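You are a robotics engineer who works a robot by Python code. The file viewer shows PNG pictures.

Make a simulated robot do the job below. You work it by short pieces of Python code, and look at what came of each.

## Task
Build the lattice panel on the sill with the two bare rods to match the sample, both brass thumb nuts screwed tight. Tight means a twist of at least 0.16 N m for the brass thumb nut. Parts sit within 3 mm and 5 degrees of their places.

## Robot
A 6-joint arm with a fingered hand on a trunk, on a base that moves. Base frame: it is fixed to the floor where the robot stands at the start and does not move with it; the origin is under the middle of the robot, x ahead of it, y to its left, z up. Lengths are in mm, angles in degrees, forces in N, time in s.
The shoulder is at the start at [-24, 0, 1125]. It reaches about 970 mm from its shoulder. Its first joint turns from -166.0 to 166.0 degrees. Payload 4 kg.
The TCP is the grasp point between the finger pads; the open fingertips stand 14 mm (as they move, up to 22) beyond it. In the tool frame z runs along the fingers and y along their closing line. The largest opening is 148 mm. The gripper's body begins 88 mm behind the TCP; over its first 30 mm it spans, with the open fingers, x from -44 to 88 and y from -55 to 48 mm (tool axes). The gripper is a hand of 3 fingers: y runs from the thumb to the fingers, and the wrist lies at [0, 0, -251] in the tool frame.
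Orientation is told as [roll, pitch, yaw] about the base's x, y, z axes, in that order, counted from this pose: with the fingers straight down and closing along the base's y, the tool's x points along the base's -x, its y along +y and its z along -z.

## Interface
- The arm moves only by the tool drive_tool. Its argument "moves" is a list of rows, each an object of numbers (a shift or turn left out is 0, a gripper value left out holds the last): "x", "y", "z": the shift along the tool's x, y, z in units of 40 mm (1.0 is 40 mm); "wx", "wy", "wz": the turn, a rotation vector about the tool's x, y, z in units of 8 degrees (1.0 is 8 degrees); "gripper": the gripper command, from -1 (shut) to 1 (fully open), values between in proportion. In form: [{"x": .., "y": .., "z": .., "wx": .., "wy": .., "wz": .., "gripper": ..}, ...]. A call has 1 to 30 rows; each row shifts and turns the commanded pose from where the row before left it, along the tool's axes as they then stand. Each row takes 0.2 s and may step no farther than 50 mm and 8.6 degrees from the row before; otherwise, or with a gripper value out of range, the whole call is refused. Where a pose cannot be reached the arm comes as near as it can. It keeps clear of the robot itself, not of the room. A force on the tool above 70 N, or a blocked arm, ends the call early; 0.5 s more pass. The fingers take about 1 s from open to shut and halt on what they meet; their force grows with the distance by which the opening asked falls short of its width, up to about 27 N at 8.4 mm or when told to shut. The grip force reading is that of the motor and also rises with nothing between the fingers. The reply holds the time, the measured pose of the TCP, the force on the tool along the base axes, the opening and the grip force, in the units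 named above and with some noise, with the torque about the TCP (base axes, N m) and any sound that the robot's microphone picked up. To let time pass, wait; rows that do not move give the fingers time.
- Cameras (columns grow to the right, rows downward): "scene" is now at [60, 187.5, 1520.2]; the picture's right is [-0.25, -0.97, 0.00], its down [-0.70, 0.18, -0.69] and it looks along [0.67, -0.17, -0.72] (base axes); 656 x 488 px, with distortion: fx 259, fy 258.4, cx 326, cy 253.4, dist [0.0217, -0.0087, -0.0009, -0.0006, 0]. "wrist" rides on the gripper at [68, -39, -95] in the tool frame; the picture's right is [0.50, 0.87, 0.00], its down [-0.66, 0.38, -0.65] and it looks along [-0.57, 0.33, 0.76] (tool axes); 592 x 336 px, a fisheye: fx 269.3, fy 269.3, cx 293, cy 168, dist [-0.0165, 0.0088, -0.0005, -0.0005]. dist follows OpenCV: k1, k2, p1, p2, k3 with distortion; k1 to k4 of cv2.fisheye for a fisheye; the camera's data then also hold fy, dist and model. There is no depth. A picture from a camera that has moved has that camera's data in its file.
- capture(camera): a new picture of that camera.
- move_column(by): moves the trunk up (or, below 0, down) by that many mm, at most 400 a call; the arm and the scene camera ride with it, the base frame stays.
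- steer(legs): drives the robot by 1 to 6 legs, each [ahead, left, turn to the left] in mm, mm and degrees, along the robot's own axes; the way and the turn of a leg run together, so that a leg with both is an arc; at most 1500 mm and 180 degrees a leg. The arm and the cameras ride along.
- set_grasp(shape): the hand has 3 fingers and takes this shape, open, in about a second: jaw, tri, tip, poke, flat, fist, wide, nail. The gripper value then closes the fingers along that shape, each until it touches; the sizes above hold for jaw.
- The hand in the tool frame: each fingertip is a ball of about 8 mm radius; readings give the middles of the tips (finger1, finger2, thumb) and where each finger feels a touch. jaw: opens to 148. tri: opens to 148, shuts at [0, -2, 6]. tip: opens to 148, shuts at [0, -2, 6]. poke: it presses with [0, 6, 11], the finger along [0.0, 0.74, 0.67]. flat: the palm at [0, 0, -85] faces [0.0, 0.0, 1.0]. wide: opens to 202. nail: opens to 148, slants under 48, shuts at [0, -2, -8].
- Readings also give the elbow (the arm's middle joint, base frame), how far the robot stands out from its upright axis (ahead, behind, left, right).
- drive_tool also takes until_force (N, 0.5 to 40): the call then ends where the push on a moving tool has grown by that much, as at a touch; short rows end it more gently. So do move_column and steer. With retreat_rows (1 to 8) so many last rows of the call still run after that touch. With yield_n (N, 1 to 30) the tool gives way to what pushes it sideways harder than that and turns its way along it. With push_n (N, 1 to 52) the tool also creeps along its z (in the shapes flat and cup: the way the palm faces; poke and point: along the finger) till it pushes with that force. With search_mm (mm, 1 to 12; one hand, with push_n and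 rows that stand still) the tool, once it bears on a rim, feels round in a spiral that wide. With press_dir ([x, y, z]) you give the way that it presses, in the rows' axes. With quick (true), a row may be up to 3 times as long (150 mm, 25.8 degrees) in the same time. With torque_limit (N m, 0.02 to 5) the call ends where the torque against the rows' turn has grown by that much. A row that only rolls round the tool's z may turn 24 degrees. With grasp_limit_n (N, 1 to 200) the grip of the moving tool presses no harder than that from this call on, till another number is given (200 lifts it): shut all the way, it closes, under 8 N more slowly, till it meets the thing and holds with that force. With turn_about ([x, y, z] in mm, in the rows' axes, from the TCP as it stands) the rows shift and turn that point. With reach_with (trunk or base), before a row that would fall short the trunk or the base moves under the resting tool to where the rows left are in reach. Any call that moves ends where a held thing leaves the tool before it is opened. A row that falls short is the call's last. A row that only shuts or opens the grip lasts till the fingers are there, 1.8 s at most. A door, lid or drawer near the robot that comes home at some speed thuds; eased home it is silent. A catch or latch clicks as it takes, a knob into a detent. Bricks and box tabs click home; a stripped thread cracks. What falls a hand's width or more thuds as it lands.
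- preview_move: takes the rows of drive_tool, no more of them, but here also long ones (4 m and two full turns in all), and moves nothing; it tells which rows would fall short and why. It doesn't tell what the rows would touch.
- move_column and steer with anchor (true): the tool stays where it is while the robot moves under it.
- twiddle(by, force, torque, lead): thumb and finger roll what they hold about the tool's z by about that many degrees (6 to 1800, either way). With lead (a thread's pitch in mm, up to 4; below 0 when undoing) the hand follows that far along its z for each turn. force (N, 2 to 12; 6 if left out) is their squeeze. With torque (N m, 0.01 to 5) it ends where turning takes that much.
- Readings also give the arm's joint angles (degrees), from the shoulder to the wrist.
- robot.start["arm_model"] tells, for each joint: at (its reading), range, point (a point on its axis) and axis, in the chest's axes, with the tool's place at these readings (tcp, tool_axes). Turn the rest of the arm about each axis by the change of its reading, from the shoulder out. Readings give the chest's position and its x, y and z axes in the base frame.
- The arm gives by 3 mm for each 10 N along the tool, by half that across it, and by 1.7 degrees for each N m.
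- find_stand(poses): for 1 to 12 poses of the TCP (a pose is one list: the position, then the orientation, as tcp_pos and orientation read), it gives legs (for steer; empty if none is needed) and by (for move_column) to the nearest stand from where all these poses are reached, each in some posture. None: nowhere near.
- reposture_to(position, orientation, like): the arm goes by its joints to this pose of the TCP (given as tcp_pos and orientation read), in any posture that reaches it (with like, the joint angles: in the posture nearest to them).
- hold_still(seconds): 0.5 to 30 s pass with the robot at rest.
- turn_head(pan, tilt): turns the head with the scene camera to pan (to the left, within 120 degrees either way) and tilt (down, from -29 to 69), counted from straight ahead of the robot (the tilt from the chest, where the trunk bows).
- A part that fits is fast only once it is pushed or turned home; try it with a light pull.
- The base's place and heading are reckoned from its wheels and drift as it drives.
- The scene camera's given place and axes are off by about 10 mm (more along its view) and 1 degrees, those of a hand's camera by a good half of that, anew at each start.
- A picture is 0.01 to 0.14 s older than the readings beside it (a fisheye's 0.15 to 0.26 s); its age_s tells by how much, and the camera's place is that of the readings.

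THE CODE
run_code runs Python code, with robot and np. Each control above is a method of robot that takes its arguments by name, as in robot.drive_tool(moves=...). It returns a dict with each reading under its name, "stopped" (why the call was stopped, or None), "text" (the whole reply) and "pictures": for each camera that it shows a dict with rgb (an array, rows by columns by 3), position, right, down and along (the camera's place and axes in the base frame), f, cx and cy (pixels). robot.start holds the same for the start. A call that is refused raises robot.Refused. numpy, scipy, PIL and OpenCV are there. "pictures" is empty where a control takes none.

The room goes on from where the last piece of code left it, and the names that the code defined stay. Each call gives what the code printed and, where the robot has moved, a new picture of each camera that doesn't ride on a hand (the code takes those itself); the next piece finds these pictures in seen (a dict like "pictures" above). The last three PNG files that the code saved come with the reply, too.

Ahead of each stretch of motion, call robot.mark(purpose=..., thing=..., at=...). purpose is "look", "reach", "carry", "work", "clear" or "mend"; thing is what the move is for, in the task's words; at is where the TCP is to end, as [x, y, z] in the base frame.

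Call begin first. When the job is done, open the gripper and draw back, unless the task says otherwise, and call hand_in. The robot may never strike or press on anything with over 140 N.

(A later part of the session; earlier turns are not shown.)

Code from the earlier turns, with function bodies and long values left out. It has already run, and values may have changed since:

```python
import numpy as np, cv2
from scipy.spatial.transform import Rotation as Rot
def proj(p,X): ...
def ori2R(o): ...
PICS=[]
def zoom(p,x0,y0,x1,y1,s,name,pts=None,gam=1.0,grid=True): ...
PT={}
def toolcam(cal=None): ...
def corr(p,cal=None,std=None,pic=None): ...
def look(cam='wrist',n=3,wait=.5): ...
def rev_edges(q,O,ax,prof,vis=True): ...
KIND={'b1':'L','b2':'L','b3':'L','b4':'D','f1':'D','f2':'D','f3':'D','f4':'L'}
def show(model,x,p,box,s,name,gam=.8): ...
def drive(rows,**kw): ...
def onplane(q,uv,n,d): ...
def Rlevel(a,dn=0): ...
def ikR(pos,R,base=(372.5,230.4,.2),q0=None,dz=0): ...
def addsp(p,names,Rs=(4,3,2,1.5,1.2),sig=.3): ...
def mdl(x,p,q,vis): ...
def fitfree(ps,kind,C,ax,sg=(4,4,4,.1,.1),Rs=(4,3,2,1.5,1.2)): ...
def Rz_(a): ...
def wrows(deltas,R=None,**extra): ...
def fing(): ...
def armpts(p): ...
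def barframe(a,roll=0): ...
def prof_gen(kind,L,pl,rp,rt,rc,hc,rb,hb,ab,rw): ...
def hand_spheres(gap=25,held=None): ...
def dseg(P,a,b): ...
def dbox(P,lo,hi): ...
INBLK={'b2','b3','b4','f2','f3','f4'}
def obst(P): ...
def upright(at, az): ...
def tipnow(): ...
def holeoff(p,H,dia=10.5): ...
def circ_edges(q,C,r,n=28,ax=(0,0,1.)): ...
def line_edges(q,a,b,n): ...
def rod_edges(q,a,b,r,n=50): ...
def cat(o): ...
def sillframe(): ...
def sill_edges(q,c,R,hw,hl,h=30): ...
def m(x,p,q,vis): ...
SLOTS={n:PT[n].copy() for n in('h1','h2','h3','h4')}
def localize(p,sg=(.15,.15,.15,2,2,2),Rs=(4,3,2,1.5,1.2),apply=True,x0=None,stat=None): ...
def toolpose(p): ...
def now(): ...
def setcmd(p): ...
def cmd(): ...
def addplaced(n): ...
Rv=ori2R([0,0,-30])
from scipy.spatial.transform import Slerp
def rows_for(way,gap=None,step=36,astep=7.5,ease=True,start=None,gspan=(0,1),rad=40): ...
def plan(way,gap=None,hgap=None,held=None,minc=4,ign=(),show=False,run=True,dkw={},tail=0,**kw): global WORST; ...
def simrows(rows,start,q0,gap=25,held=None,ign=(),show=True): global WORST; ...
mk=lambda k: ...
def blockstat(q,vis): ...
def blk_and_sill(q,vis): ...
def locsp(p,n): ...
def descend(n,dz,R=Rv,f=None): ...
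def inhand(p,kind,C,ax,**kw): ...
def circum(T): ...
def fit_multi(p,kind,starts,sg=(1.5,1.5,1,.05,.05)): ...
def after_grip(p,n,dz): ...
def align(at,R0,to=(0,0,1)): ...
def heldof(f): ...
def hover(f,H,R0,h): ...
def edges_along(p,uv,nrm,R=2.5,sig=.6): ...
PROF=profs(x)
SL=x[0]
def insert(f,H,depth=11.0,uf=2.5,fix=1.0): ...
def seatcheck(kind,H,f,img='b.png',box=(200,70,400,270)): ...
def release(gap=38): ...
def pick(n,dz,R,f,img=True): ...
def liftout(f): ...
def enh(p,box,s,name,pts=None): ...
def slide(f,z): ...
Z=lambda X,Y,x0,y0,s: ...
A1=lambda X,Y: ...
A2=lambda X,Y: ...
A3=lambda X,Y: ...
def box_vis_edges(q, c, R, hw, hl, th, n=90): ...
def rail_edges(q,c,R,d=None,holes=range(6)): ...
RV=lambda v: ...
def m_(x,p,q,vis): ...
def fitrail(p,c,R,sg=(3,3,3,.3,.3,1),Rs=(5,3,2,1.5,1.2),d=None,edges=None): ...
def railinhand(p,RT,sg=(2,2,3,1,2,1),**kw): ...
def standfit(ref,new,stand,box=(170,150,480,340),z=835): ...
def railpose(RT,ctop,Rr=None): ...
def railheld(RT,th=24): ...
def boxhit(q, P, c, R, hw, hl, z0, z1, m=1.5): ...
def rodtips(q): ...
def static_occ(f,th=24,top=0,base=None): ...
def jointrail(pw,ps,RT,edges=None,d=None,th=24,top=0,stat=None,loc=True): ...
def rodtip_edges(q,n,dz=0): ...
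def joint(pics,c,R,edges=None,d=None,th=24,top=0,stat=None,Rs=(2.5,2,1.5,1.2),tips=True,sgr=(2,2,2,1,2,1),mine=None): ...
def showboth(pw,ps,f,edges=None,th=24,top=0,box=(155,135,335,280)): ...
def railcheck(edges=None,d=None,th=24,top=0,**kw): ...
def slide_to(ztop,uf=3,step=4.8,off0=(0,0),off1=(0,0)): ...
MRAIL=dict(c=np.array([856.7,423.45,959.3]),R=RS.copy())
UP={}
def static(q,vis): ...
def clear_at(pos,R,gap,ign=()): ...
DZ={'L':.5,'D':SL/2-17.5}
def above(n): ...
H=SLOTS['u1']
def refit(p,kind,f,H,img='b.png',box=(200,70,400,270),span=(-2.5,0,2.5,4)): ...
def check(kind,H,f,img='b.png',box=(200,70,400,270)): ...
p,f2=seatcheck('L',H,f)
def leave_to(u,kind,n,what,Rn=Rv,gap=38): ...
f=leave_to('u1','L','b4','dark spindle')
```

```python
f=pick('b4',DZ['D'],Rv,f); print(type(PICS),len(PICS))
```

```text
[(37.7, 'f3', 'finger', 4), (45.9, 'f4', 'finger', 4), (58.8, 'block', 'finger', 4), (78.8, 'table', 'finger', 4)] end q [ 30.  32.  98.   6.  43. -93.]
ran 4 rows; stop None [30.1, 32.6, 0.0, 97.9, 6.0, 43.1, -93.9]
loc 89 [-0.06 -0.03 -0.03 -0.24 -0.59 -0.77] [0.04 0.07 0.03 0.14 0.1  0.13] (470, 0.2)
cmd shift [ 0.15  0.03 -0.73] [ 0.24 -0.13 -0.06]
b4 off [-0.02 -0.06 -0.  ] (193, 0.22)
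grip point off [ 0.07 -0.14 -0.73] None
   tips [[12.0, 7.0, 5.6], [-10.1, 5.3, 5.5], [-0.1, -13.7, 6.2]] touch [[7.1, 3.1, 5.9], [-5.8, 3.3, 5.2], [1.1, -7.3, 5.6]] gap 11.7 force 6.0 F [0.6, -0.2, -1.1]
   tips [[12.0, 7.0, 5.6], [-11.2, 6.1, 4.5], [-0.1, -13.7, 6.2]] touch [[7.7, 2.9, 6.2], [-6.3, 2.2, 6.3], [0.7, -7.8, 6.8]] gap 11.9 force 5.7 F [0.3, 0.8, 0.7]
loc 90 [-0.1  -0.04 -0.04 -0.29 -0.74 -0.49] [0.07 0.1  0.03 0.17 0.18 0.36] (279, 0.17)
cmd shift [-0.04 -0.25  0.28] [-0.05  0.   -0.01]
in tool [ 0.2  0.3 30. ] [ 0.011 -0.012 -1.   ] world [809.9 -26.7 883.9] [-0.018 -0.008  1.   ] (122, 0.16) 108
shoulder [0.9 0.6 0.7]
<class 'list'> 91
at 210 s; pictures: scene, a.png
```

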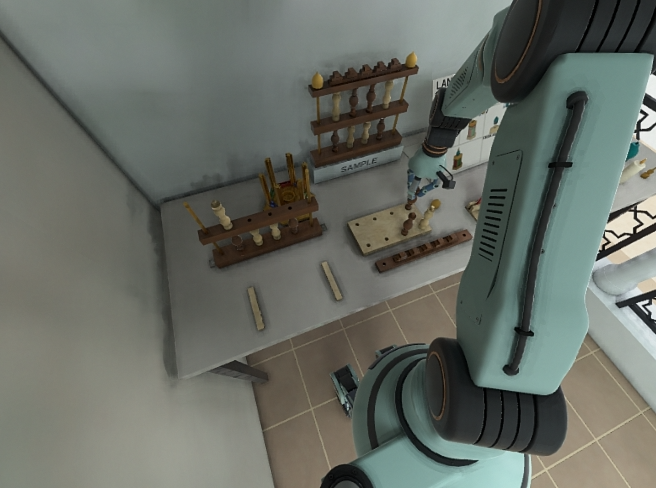

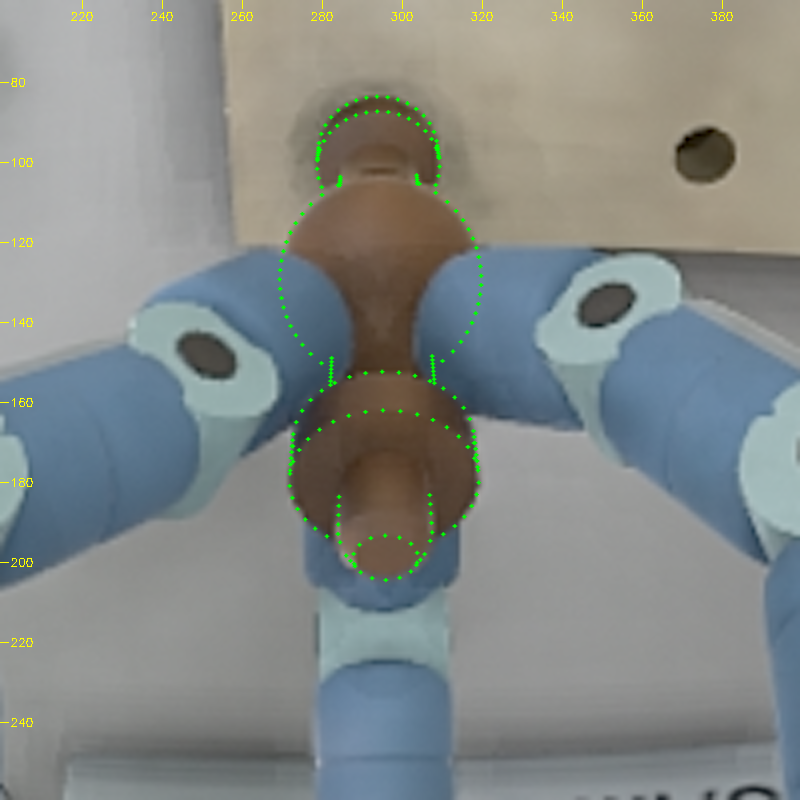

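```python
def carry_to(u,kind,f,yaw):
    H=SLOTS[u]; robot.mark(purpose='carry',thing={'L':'light','D':'dark'}[kind]+' spindle',at=(H+[0,0,SL/2+DZ[kind]+6]).round(0).tolist())
    liftout(f); Ph,Rh=hover(f,H,ori2R([0,0,yaw]),9); t,R=cmd(); zz=Ph[2]
    way=[(t+[0,4,60],None),((752,225,zz+2),None)]+([((765,H[1]-70,zz+14),Rh)] if H[1]>380 else [((765,H[1]-35,zz+14),Rh)])+[(Ph+[-35,-3,12],Rh),(Ph,Rh)]
    r=plan(way,hgap=12,held=heldof(f),ign=('block',),step=32,rad=45,minc=3)
    if r: return check(kind,H,f)
H=SLOTS['u2']; p,f,tp=carry_to('u2','D',f,-25)
```

```text
None
   tips [[12.0, 7.0, 5.6], [-11.2, 6.1, 4.5], [-0.1, -13.7, 6.2]] touch [[6.8, 2.9, 6.5], [-5.8, 3.6, 6.2], [1.6, -7.8, 6.4]] gap 11.9 force 5.2 F [0.3, 0.5, -1.1]
[(9.2, 'midrail', 'held', 21), (20.0, 's_u1', 'finger', 21), (21.1, 's_h2', 'held', 21), (31.8, 'table', 'held', 1)] end q [-24.  25.  84.  -3.  65. -39.]
ran 21 rows; stop None [-24.3, 25.6, 0.0, 83.9, -3.6, 64.8, -38.8]
   tips [[11.9, 7.0, 5.6], [-11.6, 6.7, 5.8], [0.1, -13.0, 5.4]] touch [[6.8, 3.0, 6.0], [-6.6, 3.3, 6.4], [1.2, -7.2, 5.8]] gap 12.4 force 5.9 F [0.6, 0.5, -0.3]
loc 91 [-0.    0.08  0.   -0.85 -0.55 -0.51] [0.06 0.05 0.04 0.18 0.28 0.19] (841, 0.18)
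cmd shift [-1.46  0.85 -2.73] [-0.29  0.27 -0.18]
-3 in tool [ 0.4 -0.4 30.1] [ 0.002  0.021 -1.   ] world [ 855.   450.6 1019.4] [0.027 0.031 0.999] (128, 0.25) 107
-1.5 in tool [ 0.3 -0.3 30.1] [ 0.002  0.021 -1.   ] world [ 855.   450.6 1019.3] [0.027 0.031 0.999] (128, 0.25) 107
0 in tool [ 0.3 -0.3 30.1] [ 0.002  0.021 -1.   ] world [ 855.1  450.6 1019.3] [0.027 0.031 0.999] (128, 0.25) 108
1.5 in tool [ 0.3 -0.3 30.1] [ 0.002  0.021 -1.   ] world [ 855.1  450.6 1019.3] [0.027 0.031 0.999] (128, 0.24) 108
3 in tool [ 0.3 -0.3 30.1] [ 0.002  0.021 -1.   ] world [ 855.1  450.6 1019.3] [0.027 0.031 0.999] (128, 0.24) 108
tip-hole [-3.47 -1.52  6.22]
at 217 s; pictures: scene, b.png
```

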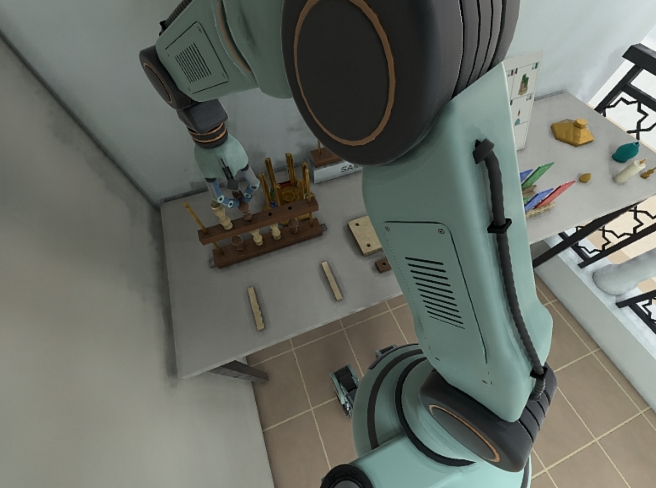

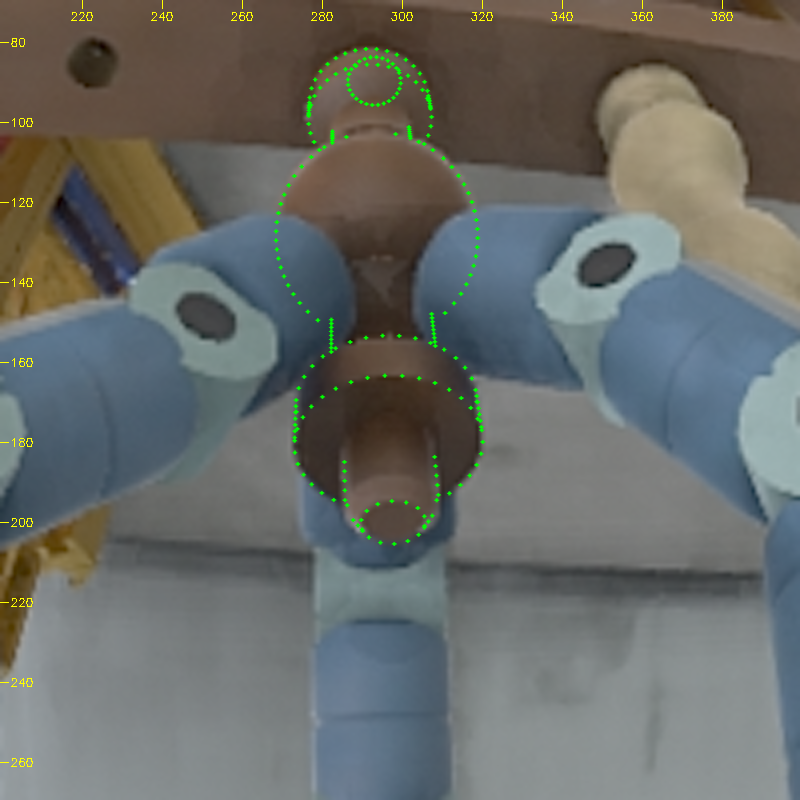

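```python
insert(f,H)
p,f2=seatcheck('D',H,f)
```

```text
stop stopped in row 8: the force on the tool changed by as much as was asked; the commanded pose now lies on the row's line, as far along as the tool got
   tips [[12.5, 7.0, 5.1], [-11.2, 5.6, 5.2], [0.1, -13.0, 5.4]] touch [[7.0, 2.5, 6.1], [-6.2, 2.9, 6.3], [0.6, -8.1, 6.4]] gap 13.0 force 6.7 F [-0.5, -0.7, -0.1]
[-0.36, -0.06, 1.0]
loc 92 [ 0.01  0.08 -0.05 -0.96  0.81 -1.61] [0.06 0.05 0.04 0.17 0.28 0.18] (893, 0.19)
cmd shift [-0.99  0.86 -1.73] [ 0.01  0.08 -0.05]
in tool [ 0.1 -0.  29.5] [ 0.018  0.005 -1.   ] world [ 858.4  451.1 1013.2] [-0.026 -0.006  1.   ] (130, 0.28) 117
shoulder-hole [ 2.47  0.92 11.27]
at 219 s; pictures: scene, b.png
```

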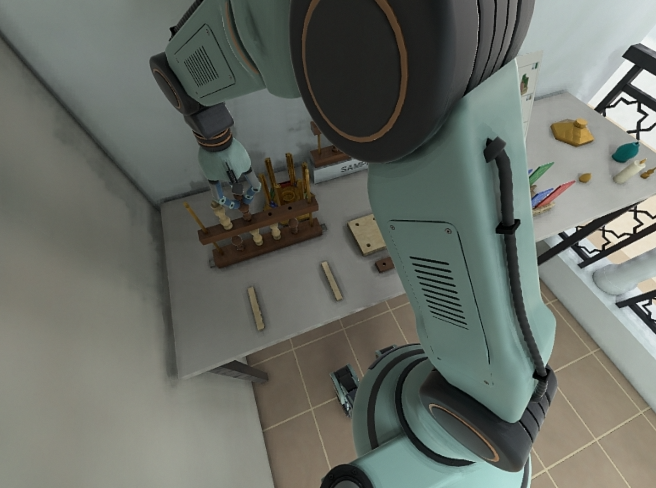

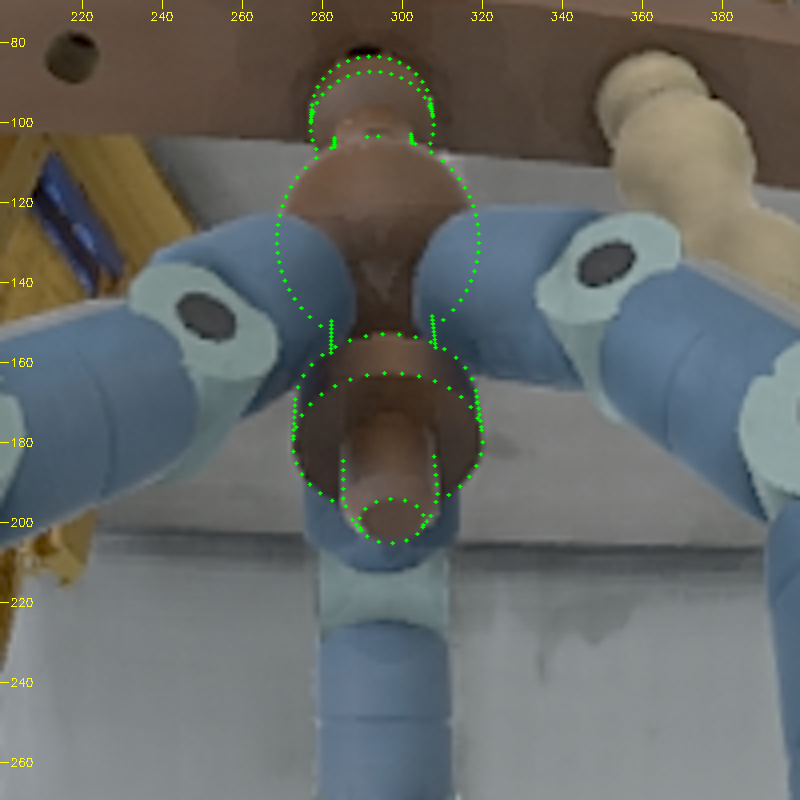

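```python
robot.mark(purpose='mend',thing='dark spindle',at=(H+[0,0,SL/2+DZ['D']+6]).round(0).tolist())
f=f2; t,R=cmd(); Rn=align(f['at'],R); Rn=Slerp([0,1],Rot.from_matrix([R,Rn]))(.6).as_matrix()
tipT=f['Ct']-f['at']*(SL/2+11.2); P1=H+[0,0,1.8]-Rn@tipT
rows=wrows([[0,0,1.8]]); rr,_,_=rows_for([(P1,Rn)],step=2,astep=.8,ease=False,start=(t+[0,0,1.8],R)); drive(rows+rr+[{'x':0.}])
p,f,tp=check('D',H,f)
```

```text
tips [[12.5, 7.0, 5.1], [-11.2, 5.6, 5.2], [0.1, -13.0, 5.4]] touch [[6.6, 3.7, 6.0], [-5.7, 2.6, 6.2], [1.3, -7.7, 5.8]] gap 13.0 force 5.8 F [0.7, 0.1, 0.4]
loc 93 [ 0.01  0.05 -0.02  0.49  0.69  0.96] [0.06 0.05 0.04 0.17 0.28 0.18] (873, 0.19)
cmd shift [-0.11 -0.83 -0.91] [0.11 0.08 0.05]
-3 in tool [ 0.4 -0.  29.5] [ 0.013  0.003 -1.   ] world [ 856.2  449.6 1014.1] [-0.005 -0.008  1.   ] (134, 0.26) 116
-1.5 in tool [ 0.3 -0.  29.5] [ 0.013  0.003 -1.   ] world [ 856.2  449.6 1014.1] [-0.005 -0.008  1.   ] (134, 0.26) 116
0 in tool [ 0.3 -0.  29.6] [ 0.013  0.003 -1.   ] world [ 856.2  449.7 1014. ] [-0.005 -0.008  1.   ] (134, 0.26) 115
1.5 in tool [ 0.3 -0.  29.6] [ 0.013  0.003 -1.   ] world [ 856.2  449.7 1014. ] [-0.005 -0.008  1.   ] (134, 0.26) 115
3 in tool [ 0.3 -0.  29.6] [ 0.013  0.003 -1.   ] world [ 856.2  449.7 1014. ] [-0.005 -0.008  1.   ] (134, 0.26) 115
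tip-hole [-0.65 -0.35  0.9 ]
at 221 s; pictures: scene, b.png
```

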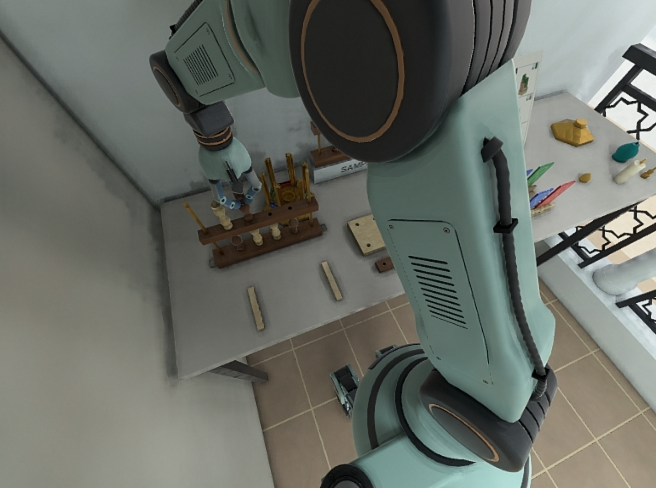

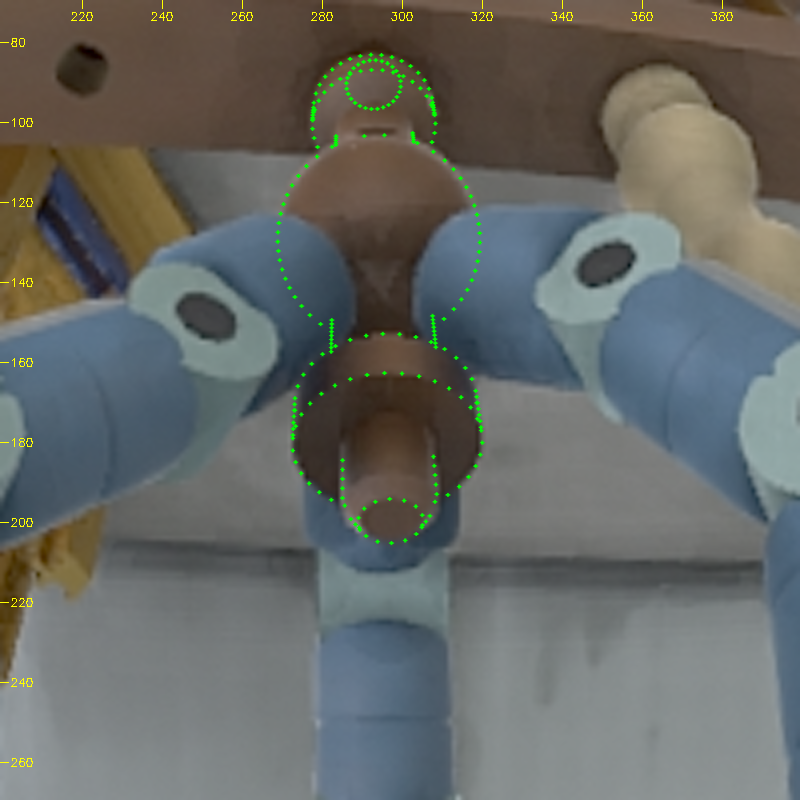

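```python
robot.mark(purpose='carry',thing='dark spindle',at=(H+[0,0,SL/2+DZ['D']+6]).round(0).tolist())
def godown(tp,H,depth=11.0,uf=2.5,k=.8):
    e=(H-tp); d=-e[2]+depth; st_=np.array([.6,1.0,1.4,1.6,1.8,1.8,1.6,1.2,.8]); st_*=d/st_.sum()
    D=[[0,0,-s] for s in st_]; D[0][0]=e[0]*k; D[0][1]=e[1]*k
    r=drive(wrows(D),until_force=uf); print('stop',r['stopped'])
godown(tp,H)
p,f2=seatcheck('D',H,f)
```

```text
stop None
   tips [[12.5, 7.0, 5.1], [-11.1, 5.7, 6.0], [0.1, -13.0, 5.4]] touch [[7.4, 2.3, 6.2], [-6.0, 3.9, 6.2], [1.4, -7.5, 5.8]] gap 13.0 force 6.0 F [-0.9, 0.0, -0.8]
[-0.1, 0.02, -0.15]
loc 94 [ 0.02  0.06 -0.02  0.57 -0.1   0.98] [0.05 0.04 0.04 0.16 0.27 0.17] (876, 0.21)
cmd shift [-0.11  1.6   0.91] [-0.    0.   -0.02]
in tool [ 0.5 -0.4 29.4] [ 0.009  0.024 -1.   ] world [ 856.3  451.3 1003.2] [0.007 0.008 1.   ] (134, 0.33) 119
shoulder-hole [-1.1   0.46  1.2 ]
at 224 s; pictures: scene, b.png
```

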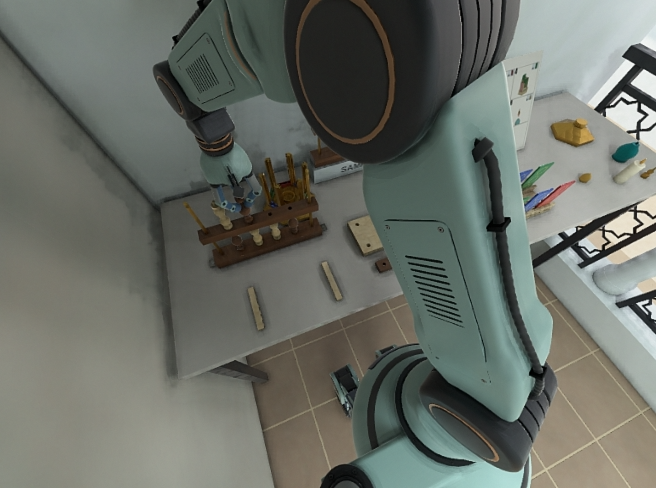

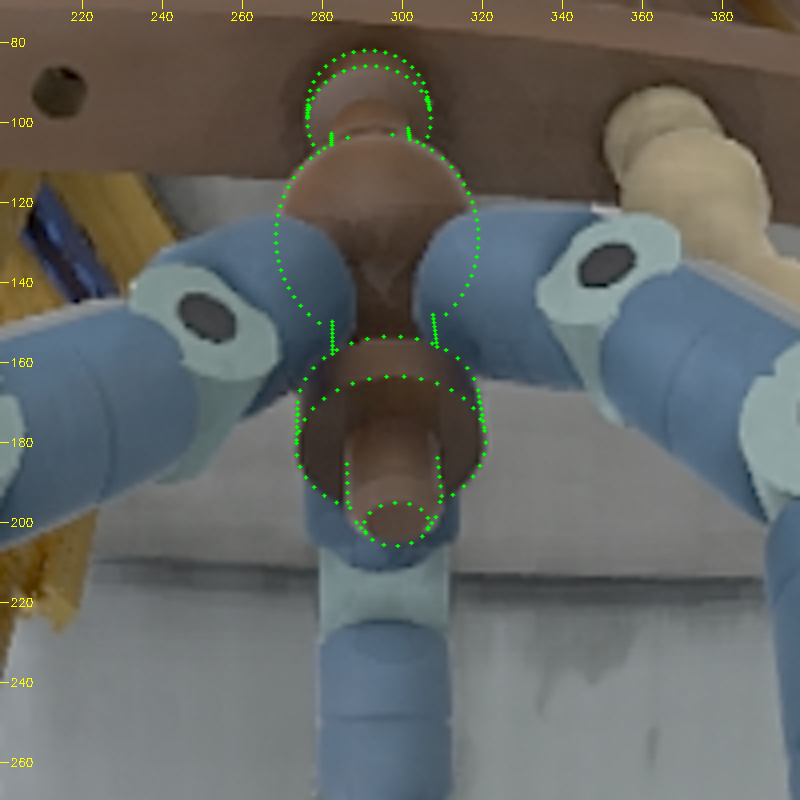

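```python
f=leave_to('u2','D','f4','light spindle',Rn=ori2R([0,0,-27]))
```

```text
tips [[23.2, 13.0, 5.9], [-23.4, 13.3, 6.5], [-0.5, -27.2, 6.2]] touch None gap 37.1 force 0.0 F [-0.7, -0.6, 0.5]
loc 95 [ 0.11  0.11  0.01  0.7  -0.61  1.22] [0.04 0.04 0.03 0.16 0.14 0.15] (993, 0.23)
cmd shift [ 0.01 -0.3   0.27] [0.09 0.07 0.03]
standing [-0.62  0.02 -0.05] [0.005 0.001 1.   ] (190, 0.31)
[(7.9, 's_u2', 'finger', 1), (13.2, 's_u1', 'finger', 1), (19.0, 'f4', 'finger', 17), (25.6, 'f3', 'finger', 17)] end q [  35.   20.  112.    7.   42. -103.]
ran 18 rows; stop None [35.4, 20.7, 0.0, 111.3, 6.8, 42.1, -103.0]
loc 96 [-0.06  0.08 -0.05  0.28 -1.57  0.01] [0.05 0.08 0.02 0.29 0.16 0.38] (1427, 0.24)
cmd shift [ 1.32 -0.91 -0.52] [0.08 0.06 0.1 ]
f4 off [-0.11 -0.07 -0.  ] (186, 0.24)
at 230 s; pictures: scene, a.png
```

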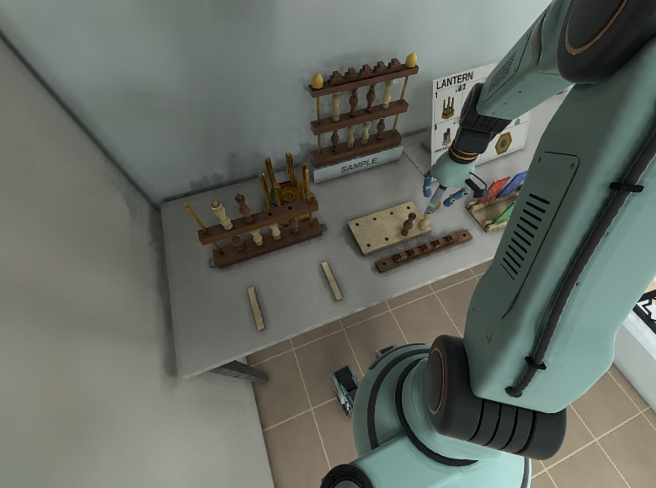

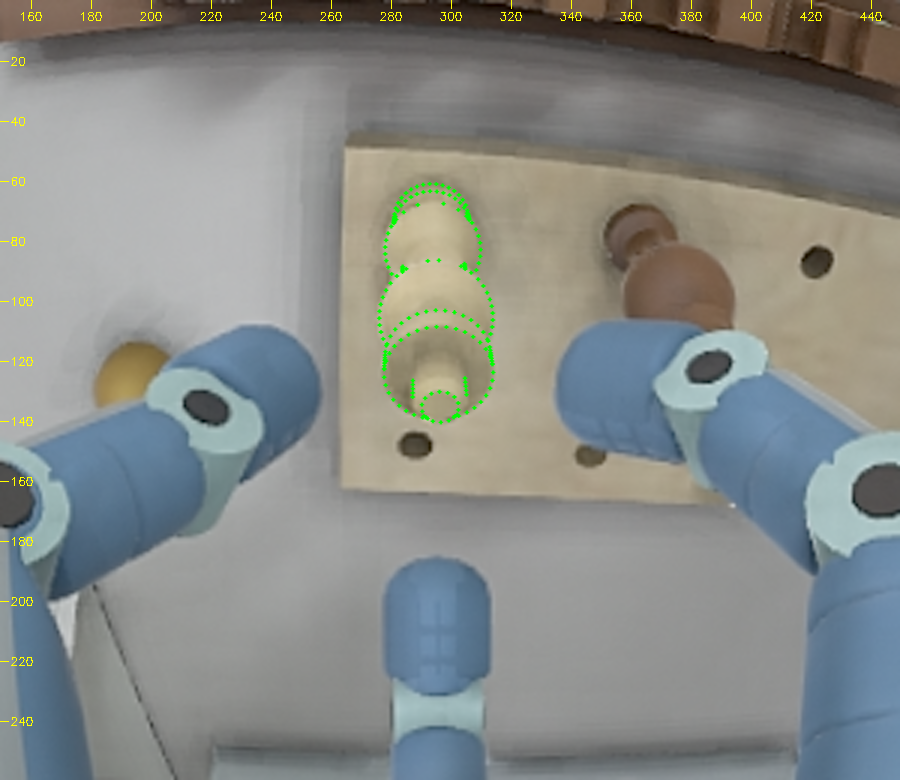

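```python
f=pick('f4',.5,ori2R([0,0,-27]),f)
```

```text
[(8.8, 'f3', 'finger', 6), (34.3, 'block', 'finger', 6), (36.4, 'toprail', 'finger', 6), (54.3, 'table', 'finger', 6)] end q [  35.   28.  113.    8.   33. -104.]
ran 6 rows; stop None [34.7, 28.2, 0.0, 113.0, 8.2, 32.8, -104.1]
loc 97 [ 0.05  0.15 -0.15  0.5   0.24  0.03] [0.05 0.11 0.03 0.23 0.09 0.21] (852, 0.22)
cmd shift [ 0.41 -0.11  0.91] [0.1  0.2  0.08]
f4 off [ 0.   -0.01 -0.  ] (219, 0.19)
grip point off [0.31 0.02 0.91] None
   tips [[13.1, 7.0, 4.7], [-11.7, 6.6, 5.6], [-0.2, -9.8, 5.1]] touch [[8.2, 5.6, 5.5], [-7.0, 5.5, 5.9], [-0.1, -2.1, 5.8]] gap 9.3 force 5.9 F [1.5, 0.1, -0.1]
   tips [[13.1, 7.0, 4.7], [-11.7, 6.6, 5.6], [0.9, -9.1, 6.2]] touch [[8.5, 6.3, 5.4], [-7.3, 5.1, 6.3], [0.4, -2.6, 6.4]] gap 9.2 force 6.1 F [-0.1, -0.4, 0.3]
loc 98 [ 0.06 -0.02 -0.1   0.39 -1.06  0.31] [0.08 0.09 0.03 0.32 0.21 0.62] (620, 0.21)
cmd shift [ 0.77  0.21 -1.64] [ 0.08 -0.12  0.03]
in tool [1.1 4.2 3.7] [ 0.022  0.08  -0.997] world [731.6 -21.5 884.6] [0.018 0.078 0.997] (126, 0.19) 102
shoulder [0.9 1.1 1.3]
at 235 s; pictures: scene, a.png
```

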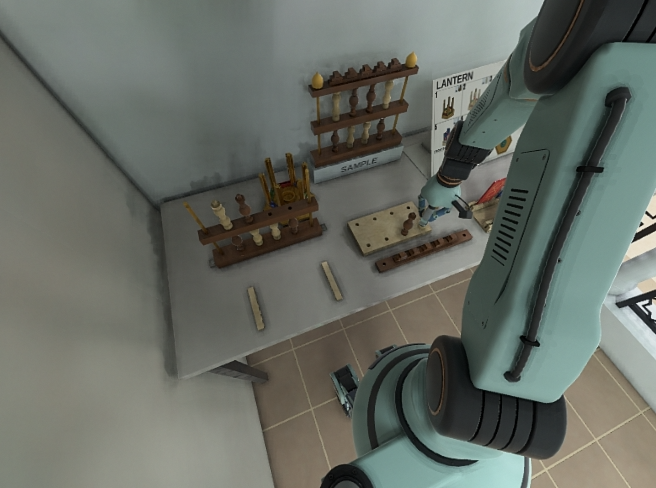

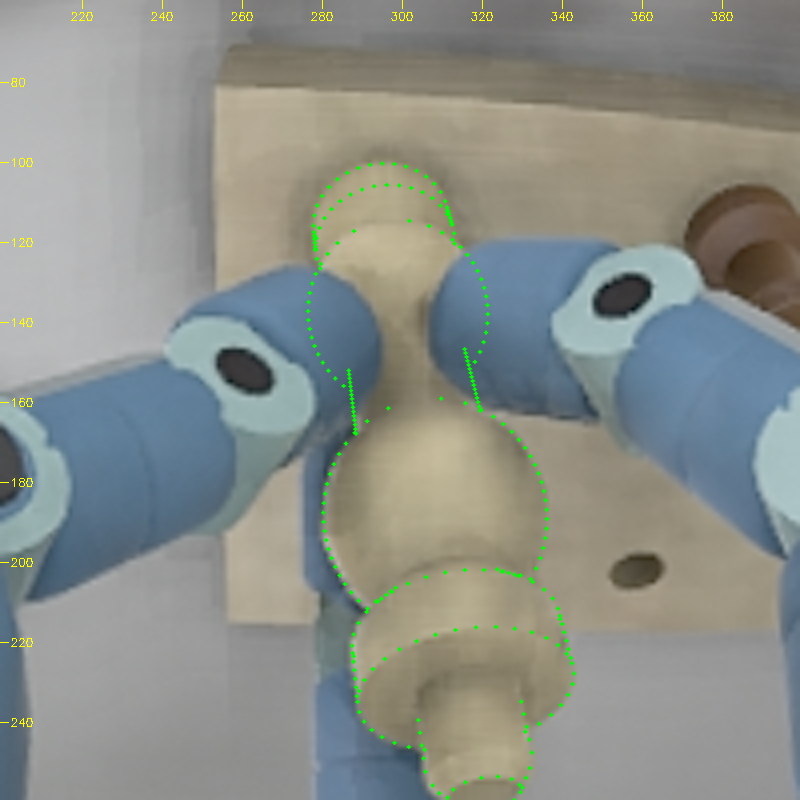

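```python
def carry_to(u,kind,f,yaw,up=60):
    H=SLOTS[u]; robot.mark(purpose='carry',thing={'L':'light','D':'dark'}[kind]+' spindle',at=(H+[0,0,SL/2+DZ[kind]+6]).round(0).tolist())
    liftout(f); Ph,Rh=hover(f,H,ori2R([0,0,yaw]),8); t,R=cmd(); zz=Ph[2]
    way=[(t+[0,0,up],None),((748,215,zz+2),None)]+([((765,H[1]-50,zz+14),Rh)] if H[1]>380 else [((760,H[1]-10,zz+14),Rh)])+[(Ph+[-35,0,12],Rh),(Ph,Rh)]
    r=plan(way,hgap=12,held=heldof(f),ign=('block',),step=32,rad=40,minc=3)
    if r: return check(kind,H,f)
H=SLOTS['u4']; out=carry_to('u4','L',f,-38,up=110)
if out: p,f,tp=out
```

```text
None
   tips [[13.1, 7.0, 4.7], [-11.7, 6.0, 6.3], [-0.2, -9.2, 4.6]] touch [[8.3, 6.1, 5.6], [-7.2, 5.2, 6.0], [0.7, -2.3, 6.2]] gap 9.1 force 6.1 F [0.7, -0.1, -0.8]
[(8.2, 'midrail', 'held', 19), (12.8, 'f3', 'finger', 1), (15.5, 'rodR', 'finger', 19), (20.2, 's_h4', 'held', 19)] end q [-10.  19.  99.   3.  52. -44.]
ran 19 rows; stop None [-10.5, 19.0, 0.0, 99.1, 2.9, 51.8, -43.0]
   tips [[12.7, 8.2, 4.8], [-11.7, 6.0, 6.3], [-0.3, -9.7, 6.2]] touch [[7.6, 7.4, 4.5], [-6.3, 4.6, 6.0], [1.3, -3.0, 5.8]] gap 8.5 force 6.0 F [-0.1, -0.5, -1.2]
loc 99 [ 0.16  0.11  0.14  0.82 -1.38 -0.49] [0.05 0.04 0.04 0.15 0.24 0.13] (1310, 0.26)
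cmd shift [-1.08  0.51 -1.24] [-0.19 -0.02  0.13]
-3 in tool [3.1 3.5 3.3] [-0.021  0.084 -0.996] world [ 852.5  343.7 1020.2] [ 0.036 -0.02   0.999] (134, 0.4) 107
-1.5 in tool [1.8 4.5 3.1] [ 0.013  0.058 -0.998] world [ 854.1  343.6 1020.5] [-0.007 -0.02   1.   ] (133, 0.25) 117
0 in tool [1.8 4.5 3.1] [ 0.013  0.058 -0.998] world [ 854.1  343.6 1020.5] [-0.007 -0.02   1.   ] (133, 0.25) 117
1.5 in tool [1.8 4.5 3.1] [ 0.013  0.058 -0.998] world [ 854.1  343.6 1020.5] [-0.007 -0.02   1.   ] (133, 0.25) 117
3 in tool [1.8 4.5 3.2] [ 0.013  0.059 -0.998] world [ 854.2  343.6 1020.5] [-0.006 -0.019  1.   ] (132, 0.26) 116
tip-hole [-1.1   2.21  7.35]
at 241 s; pictures: scene, b.png
```

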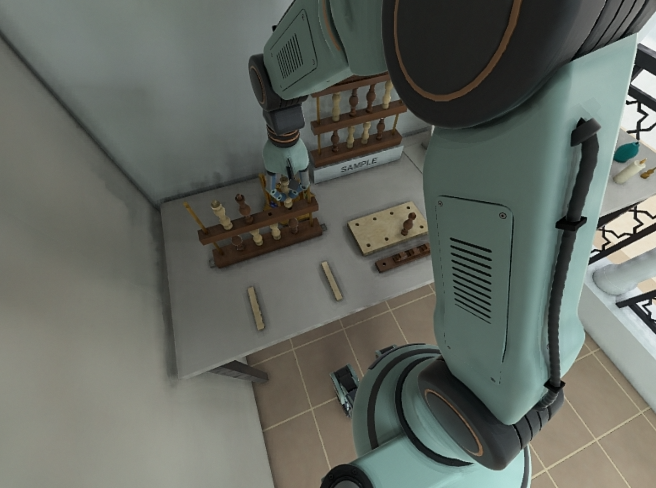

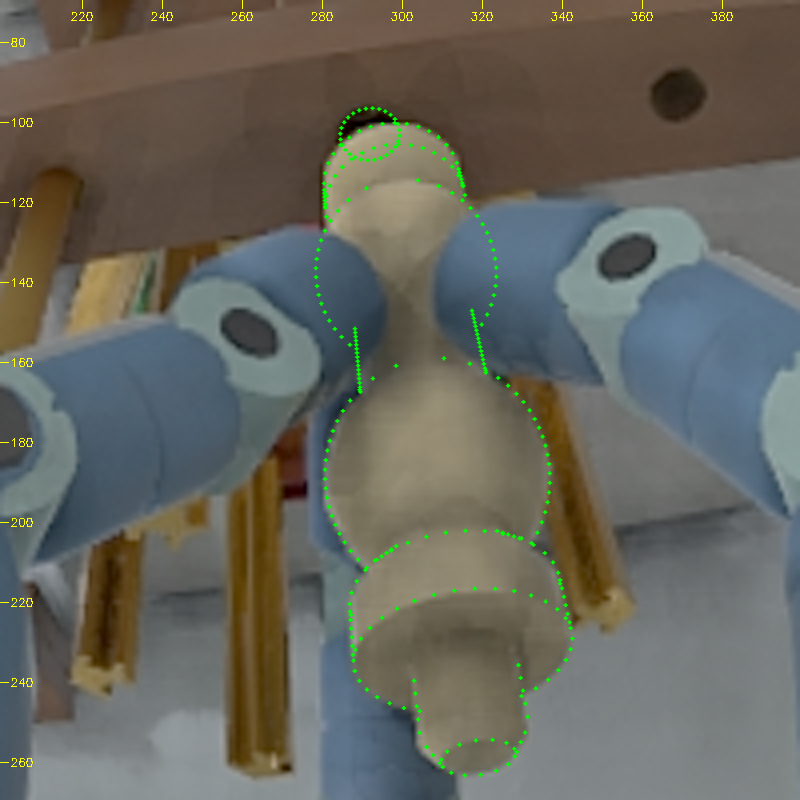

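```python
insert(f,H)
p,f2=seatcheck('L',H,f)
```

```text
stop None
   tips [[12.7, 8.2, 4.8], [-11.7, 6.0, 6.3], [-0.3, -9.7, 6.2]] touch [[8.2, 6.5, 4.9], [-6.2, 4.3, 6.3], [-0.1, -3.0, 6.7]] gap 8.5 force 5.9 F [-0.1, -0.4, 1.1]
[-0.21, -0.69, -0.17]
loc 100 [ 0.28  0.11  0.12  1.3  -0.6  -0.45] [0.05 0.04 0.04 0.14 0.24 0.13] (1278, 0.27)
cmd shift [-0.47  0.21  0.32] [ 0.4  -0.16  0.  ]
in tool [2.  4.5 2.9] [ 0.023  0.067 -0.997] world [ 855.   342.8 1002.7] [-0.005  0.006  1.   ] (129, 0.29) 103
shoulder-hole [-0.4   0.04  0.75]
at 244 s; pictures: scene, b.png
```

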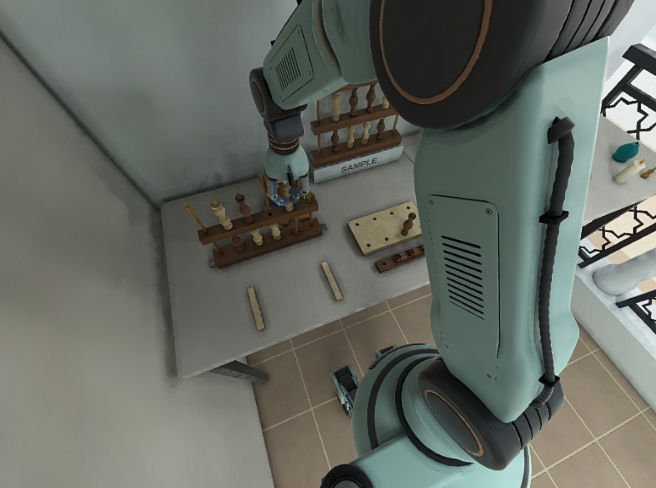

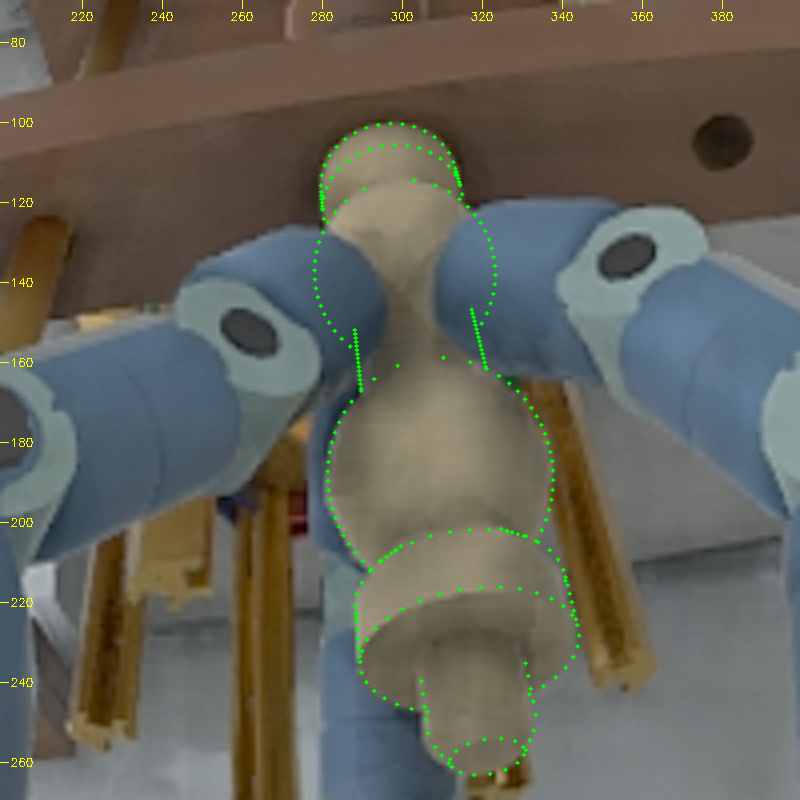

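```python
f=leave_to('u4','L','f3','dark spindle',Rn=Rv,gap=40)
```

```text
tips [[24.9, 14.4, 6.2], [-23.6, 14.4, 6.0], [0.0, -28.2, 5.7]] touch None gap 40.0 force 0.1 F [0.3, 0.6, -0.3]
loc 101 [ 0.25  0.23  0.16  1.7  -0.63 -0.17] [0.03 0.03 0.03 0.11 0.11 0.09] (1452, 0.28)
cmd shift [0.29 0.08 0.  ] [-0.03  0.12  0.04]
standing [-0.88  0.02  0.86] [-0.013 -0.     1.   ] (193, 0.27)
[(5.7, 's_u4', 'finger', 1), (15.5, 'rodR', 'finger', 1), (19.9, 'f3', 'finger', 14), (26.1, 'lantern', 'finger', 1)] end q [ 28.  17. 118.   6.  39. -92.]
ran 15 rows; stop None [28.2, 16.0, 0.0, 118.1, 5.1, 39.0, -91.4]
loc 102 [-0.04  0.11 -0.05  1.03 -0.59 -1.63] [0.05 0.07 0.03 0.22 0.18 0.39] (1470, 0.22)
cmd shift [-1.07  0.72  1.7 ] [-0.57  0.06 -0.22]
f3 off [-0.04  0.01 -0.  ] (171, 0.21)
at 250 s; pictures: scene, a.png
```

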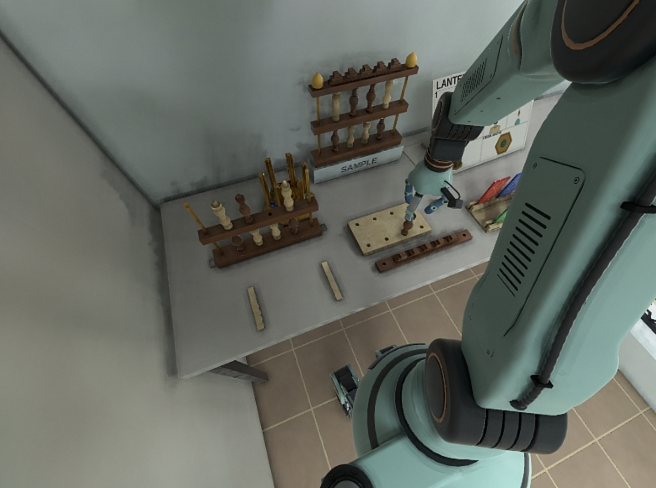

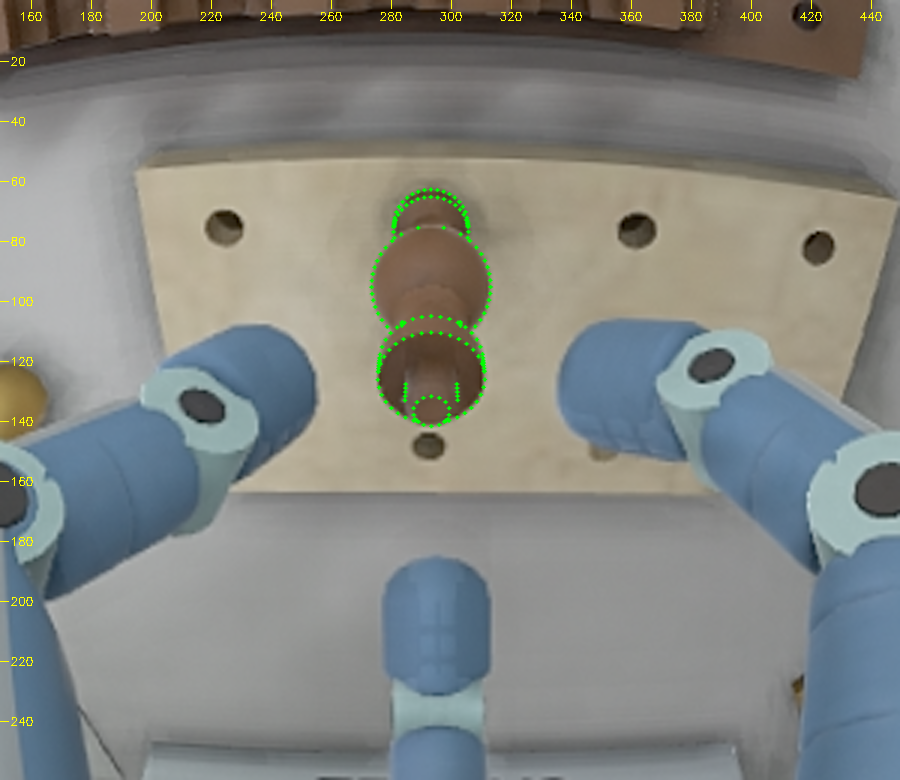

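```python
def blockstat(q,vis):
    o=[rev_edges(q,PT['m'+n]-[0,0,SL/2],[0,0,1],PROF[KIND[n]],vis) for n in sorted(INBLK)]
    o+=[circ_edges(q,np.r_[PT['m'+n][:2],840.7],5.2,32) for n in('b1','b2','b3','b4','f1','f2','f4') if n not in INBLK]
    return cat(o)
f=pick('f3',DZ['D'],Rv,f)
```

```text
[(51.1, 'toprail', 'finger', 4), (59.0, 'block', 'finger', 4), (79.0, 'table', 'finger', 4), (168.0, 'card', 'palm', 4)] end q [ 28.  22. 119.   7.  33. -93.]
ran 4 rows; stop None [28.1, 21.6, 0.0, 119.1, 6.7, 32.4, -93.0]
loc 103 [ 0.06  0.18 -0.14 -0.3  -0.57 -0.83] [0.04 0.07 0.03 0.21 0.12 0.26] (1291, 0.27)
cmd shift [ 0.58 -0.69  0.23] [-0.17 -0.15 -0.19]
f3 off [-0.04  0.02 -0.  ] (198, 0.23)
grip point off [0.88 0.32 0.23] None
   tips [[13.3, 6.5, 5.4], [-10.7, 5.4, 5.8], [-0.3, -12.1, 5.4]] touch [[9.1, 3.9, 7.1], [-4.5, 2.0, 7.5], [0.6, -6.6, 6.6]] gap 9.1 force 6.3 F [0.1, 0.4, -0.3]
   tips [[13.3, 6.5, 5.4], [-10.7, 5.4, 5.8], [-0.3, -12.1, 5.4]] touch [[9.6, 3.8, 6.6], [-5.0, 2.8, 6.1], [0.2, -7.3, 6.6]] gap 9.1 force 6.3 F [0.3, 0.1, 0.3]
loc 104 [ 0.1   0.06 -0.21 -0.87 -0.19 -1.47] [0.06 0.09 0.04 0.34 0.29 0.43] (1048, 0.23)
cmd shift [-0.37  0.35 -0.47] [ 0.04 -0.12 -0.06]
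in tool [ 1.9  0.4 31. ] [ 0.028  0.006 -1.   ] world [729.4  35.  883.3] [-0.026  0.021  0.999] (119, 0.2) 109
shoulder [-0.  0. -0.]
at 254 s; pictures: scene, a.png
```

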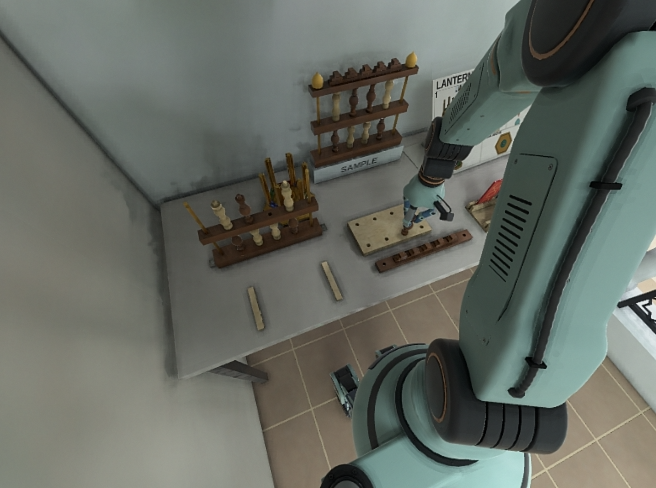

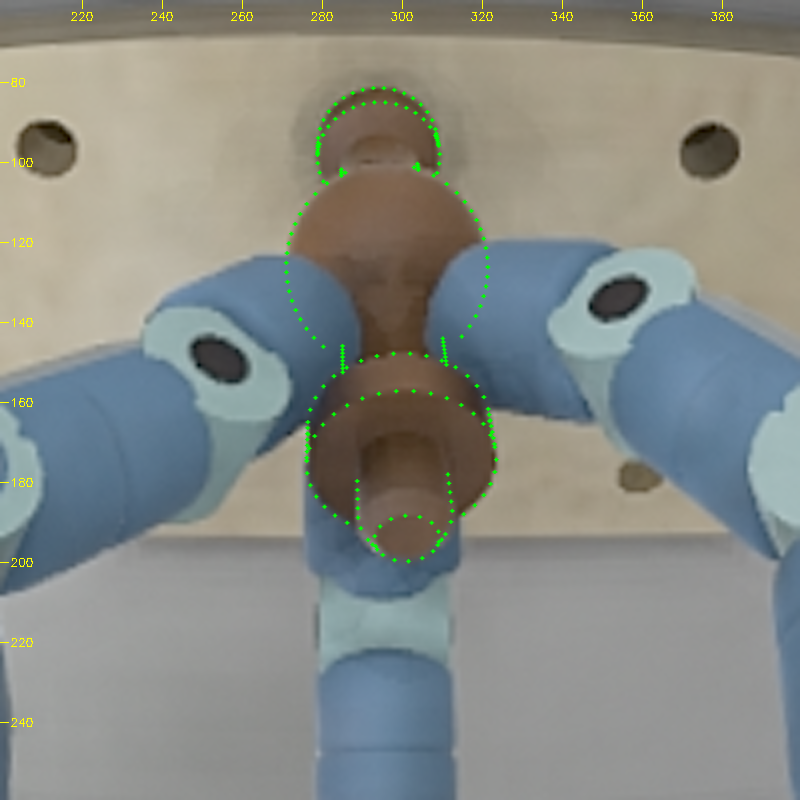

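```python
H=SLOTS['u3']; out=carry_to('u3','D',f,-30,up=50)
if out:
    p,f,tp=out
    g=fitrail(p,MRAIL['c'],MRAIL['R'],sg=(1,1,.1,.05,.05,.3),Rs=(2,1.5,1.2),edges=lambda q,c,R,d:rail_edges(q,c,R,holes=[]))
```

```text
None
   tips [[13.3, 6.5, 5.4], [-10.8, 6.5, 6.9], [-0.3, -12.1, 5.4]] touch [[9.6, 2.9, 7.4], [-4.9, 2.9, 6.5], [1.2, -7.8, 7.6]] gap 9.0 force 6.0 F [0.4, -0.7, -0.3]
[(8.2, 'midrail', 'held', 17), (14.1, 's_u4', 'finger', 17), (18.6, 's_u2', 'finger', 17), (20.1, 's_h3', 'held', 17)] end q [-18.  22.  89.  -1.  63. -42.]
ran 17 rows; stop None [-17.7, 22.0, 0.0, 88.8, -0.8, 62.8, -41.9]
   tips [[12.9, 6.7, 3.8], [-10.2, 4.8, 6.3], [-0.3, -12.1, 5.4]] touch [[9.1, 3.1, 5.6], [-4.7, 1.4, 7.0], [1.1, -6.9, 6.5]] gap 9.8 force 6.2 F [-0.7, 0.0, 0.4]
loc 105 [ 0.12 -0.    0.07 -0.37 -1.54  0.08] [0.05 0.04 0.03 0.13 0.21 0.13] (1168, 0.25)
cmd shift [-1.26 -0.41  1.6 ] [0.32 0.09 0.32]
-3 in tool [ 3.   0.3 30.2] [-0.   -0.01 -1.  ] world [ 854.   396.6 1023.6] [ 0.018 -0.033  0.999] (123, 0.29) 115
-1.5 in tool [ 3.   0.3 30.2] [-0.   -0.01 -1.  ] world [ 854.1  396.6 1023.6] [ 0.019 -0.033  0.999] (123, 0.31) 114
0 in tool [ 3.   0.3 30.2] [-0.   -0.01 -1.  ] world [ 854.1  396.6 1023.6] [ 0.019 -0.033  0.999] (123, 0.29) 114
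1.5 in tool [ 3.   0.3 30.2] [-0.   -0.01 -1.  ] world [ 854.1  396.6 1023.6] [ 0.019 -0.033  0.999] (123, 0.28) 114
3 in tool [ 2.3  0.4 30.6] [ 0.006 -0.006 -1.   ] world [ 854.6  396.4 1023.1] [ 0.015 -0.026  1.   ] (101, 0.22) 93
tip-hole [-3.28  1.95 10.49]
rail [856.61 423.33 959.42] [ 0.04  0.02 -0.71] sd [0.12 0.4  0.26 0.14 0.11 0.06] (264, 0.11)
at 259 s; pictures: scene, b.png
```

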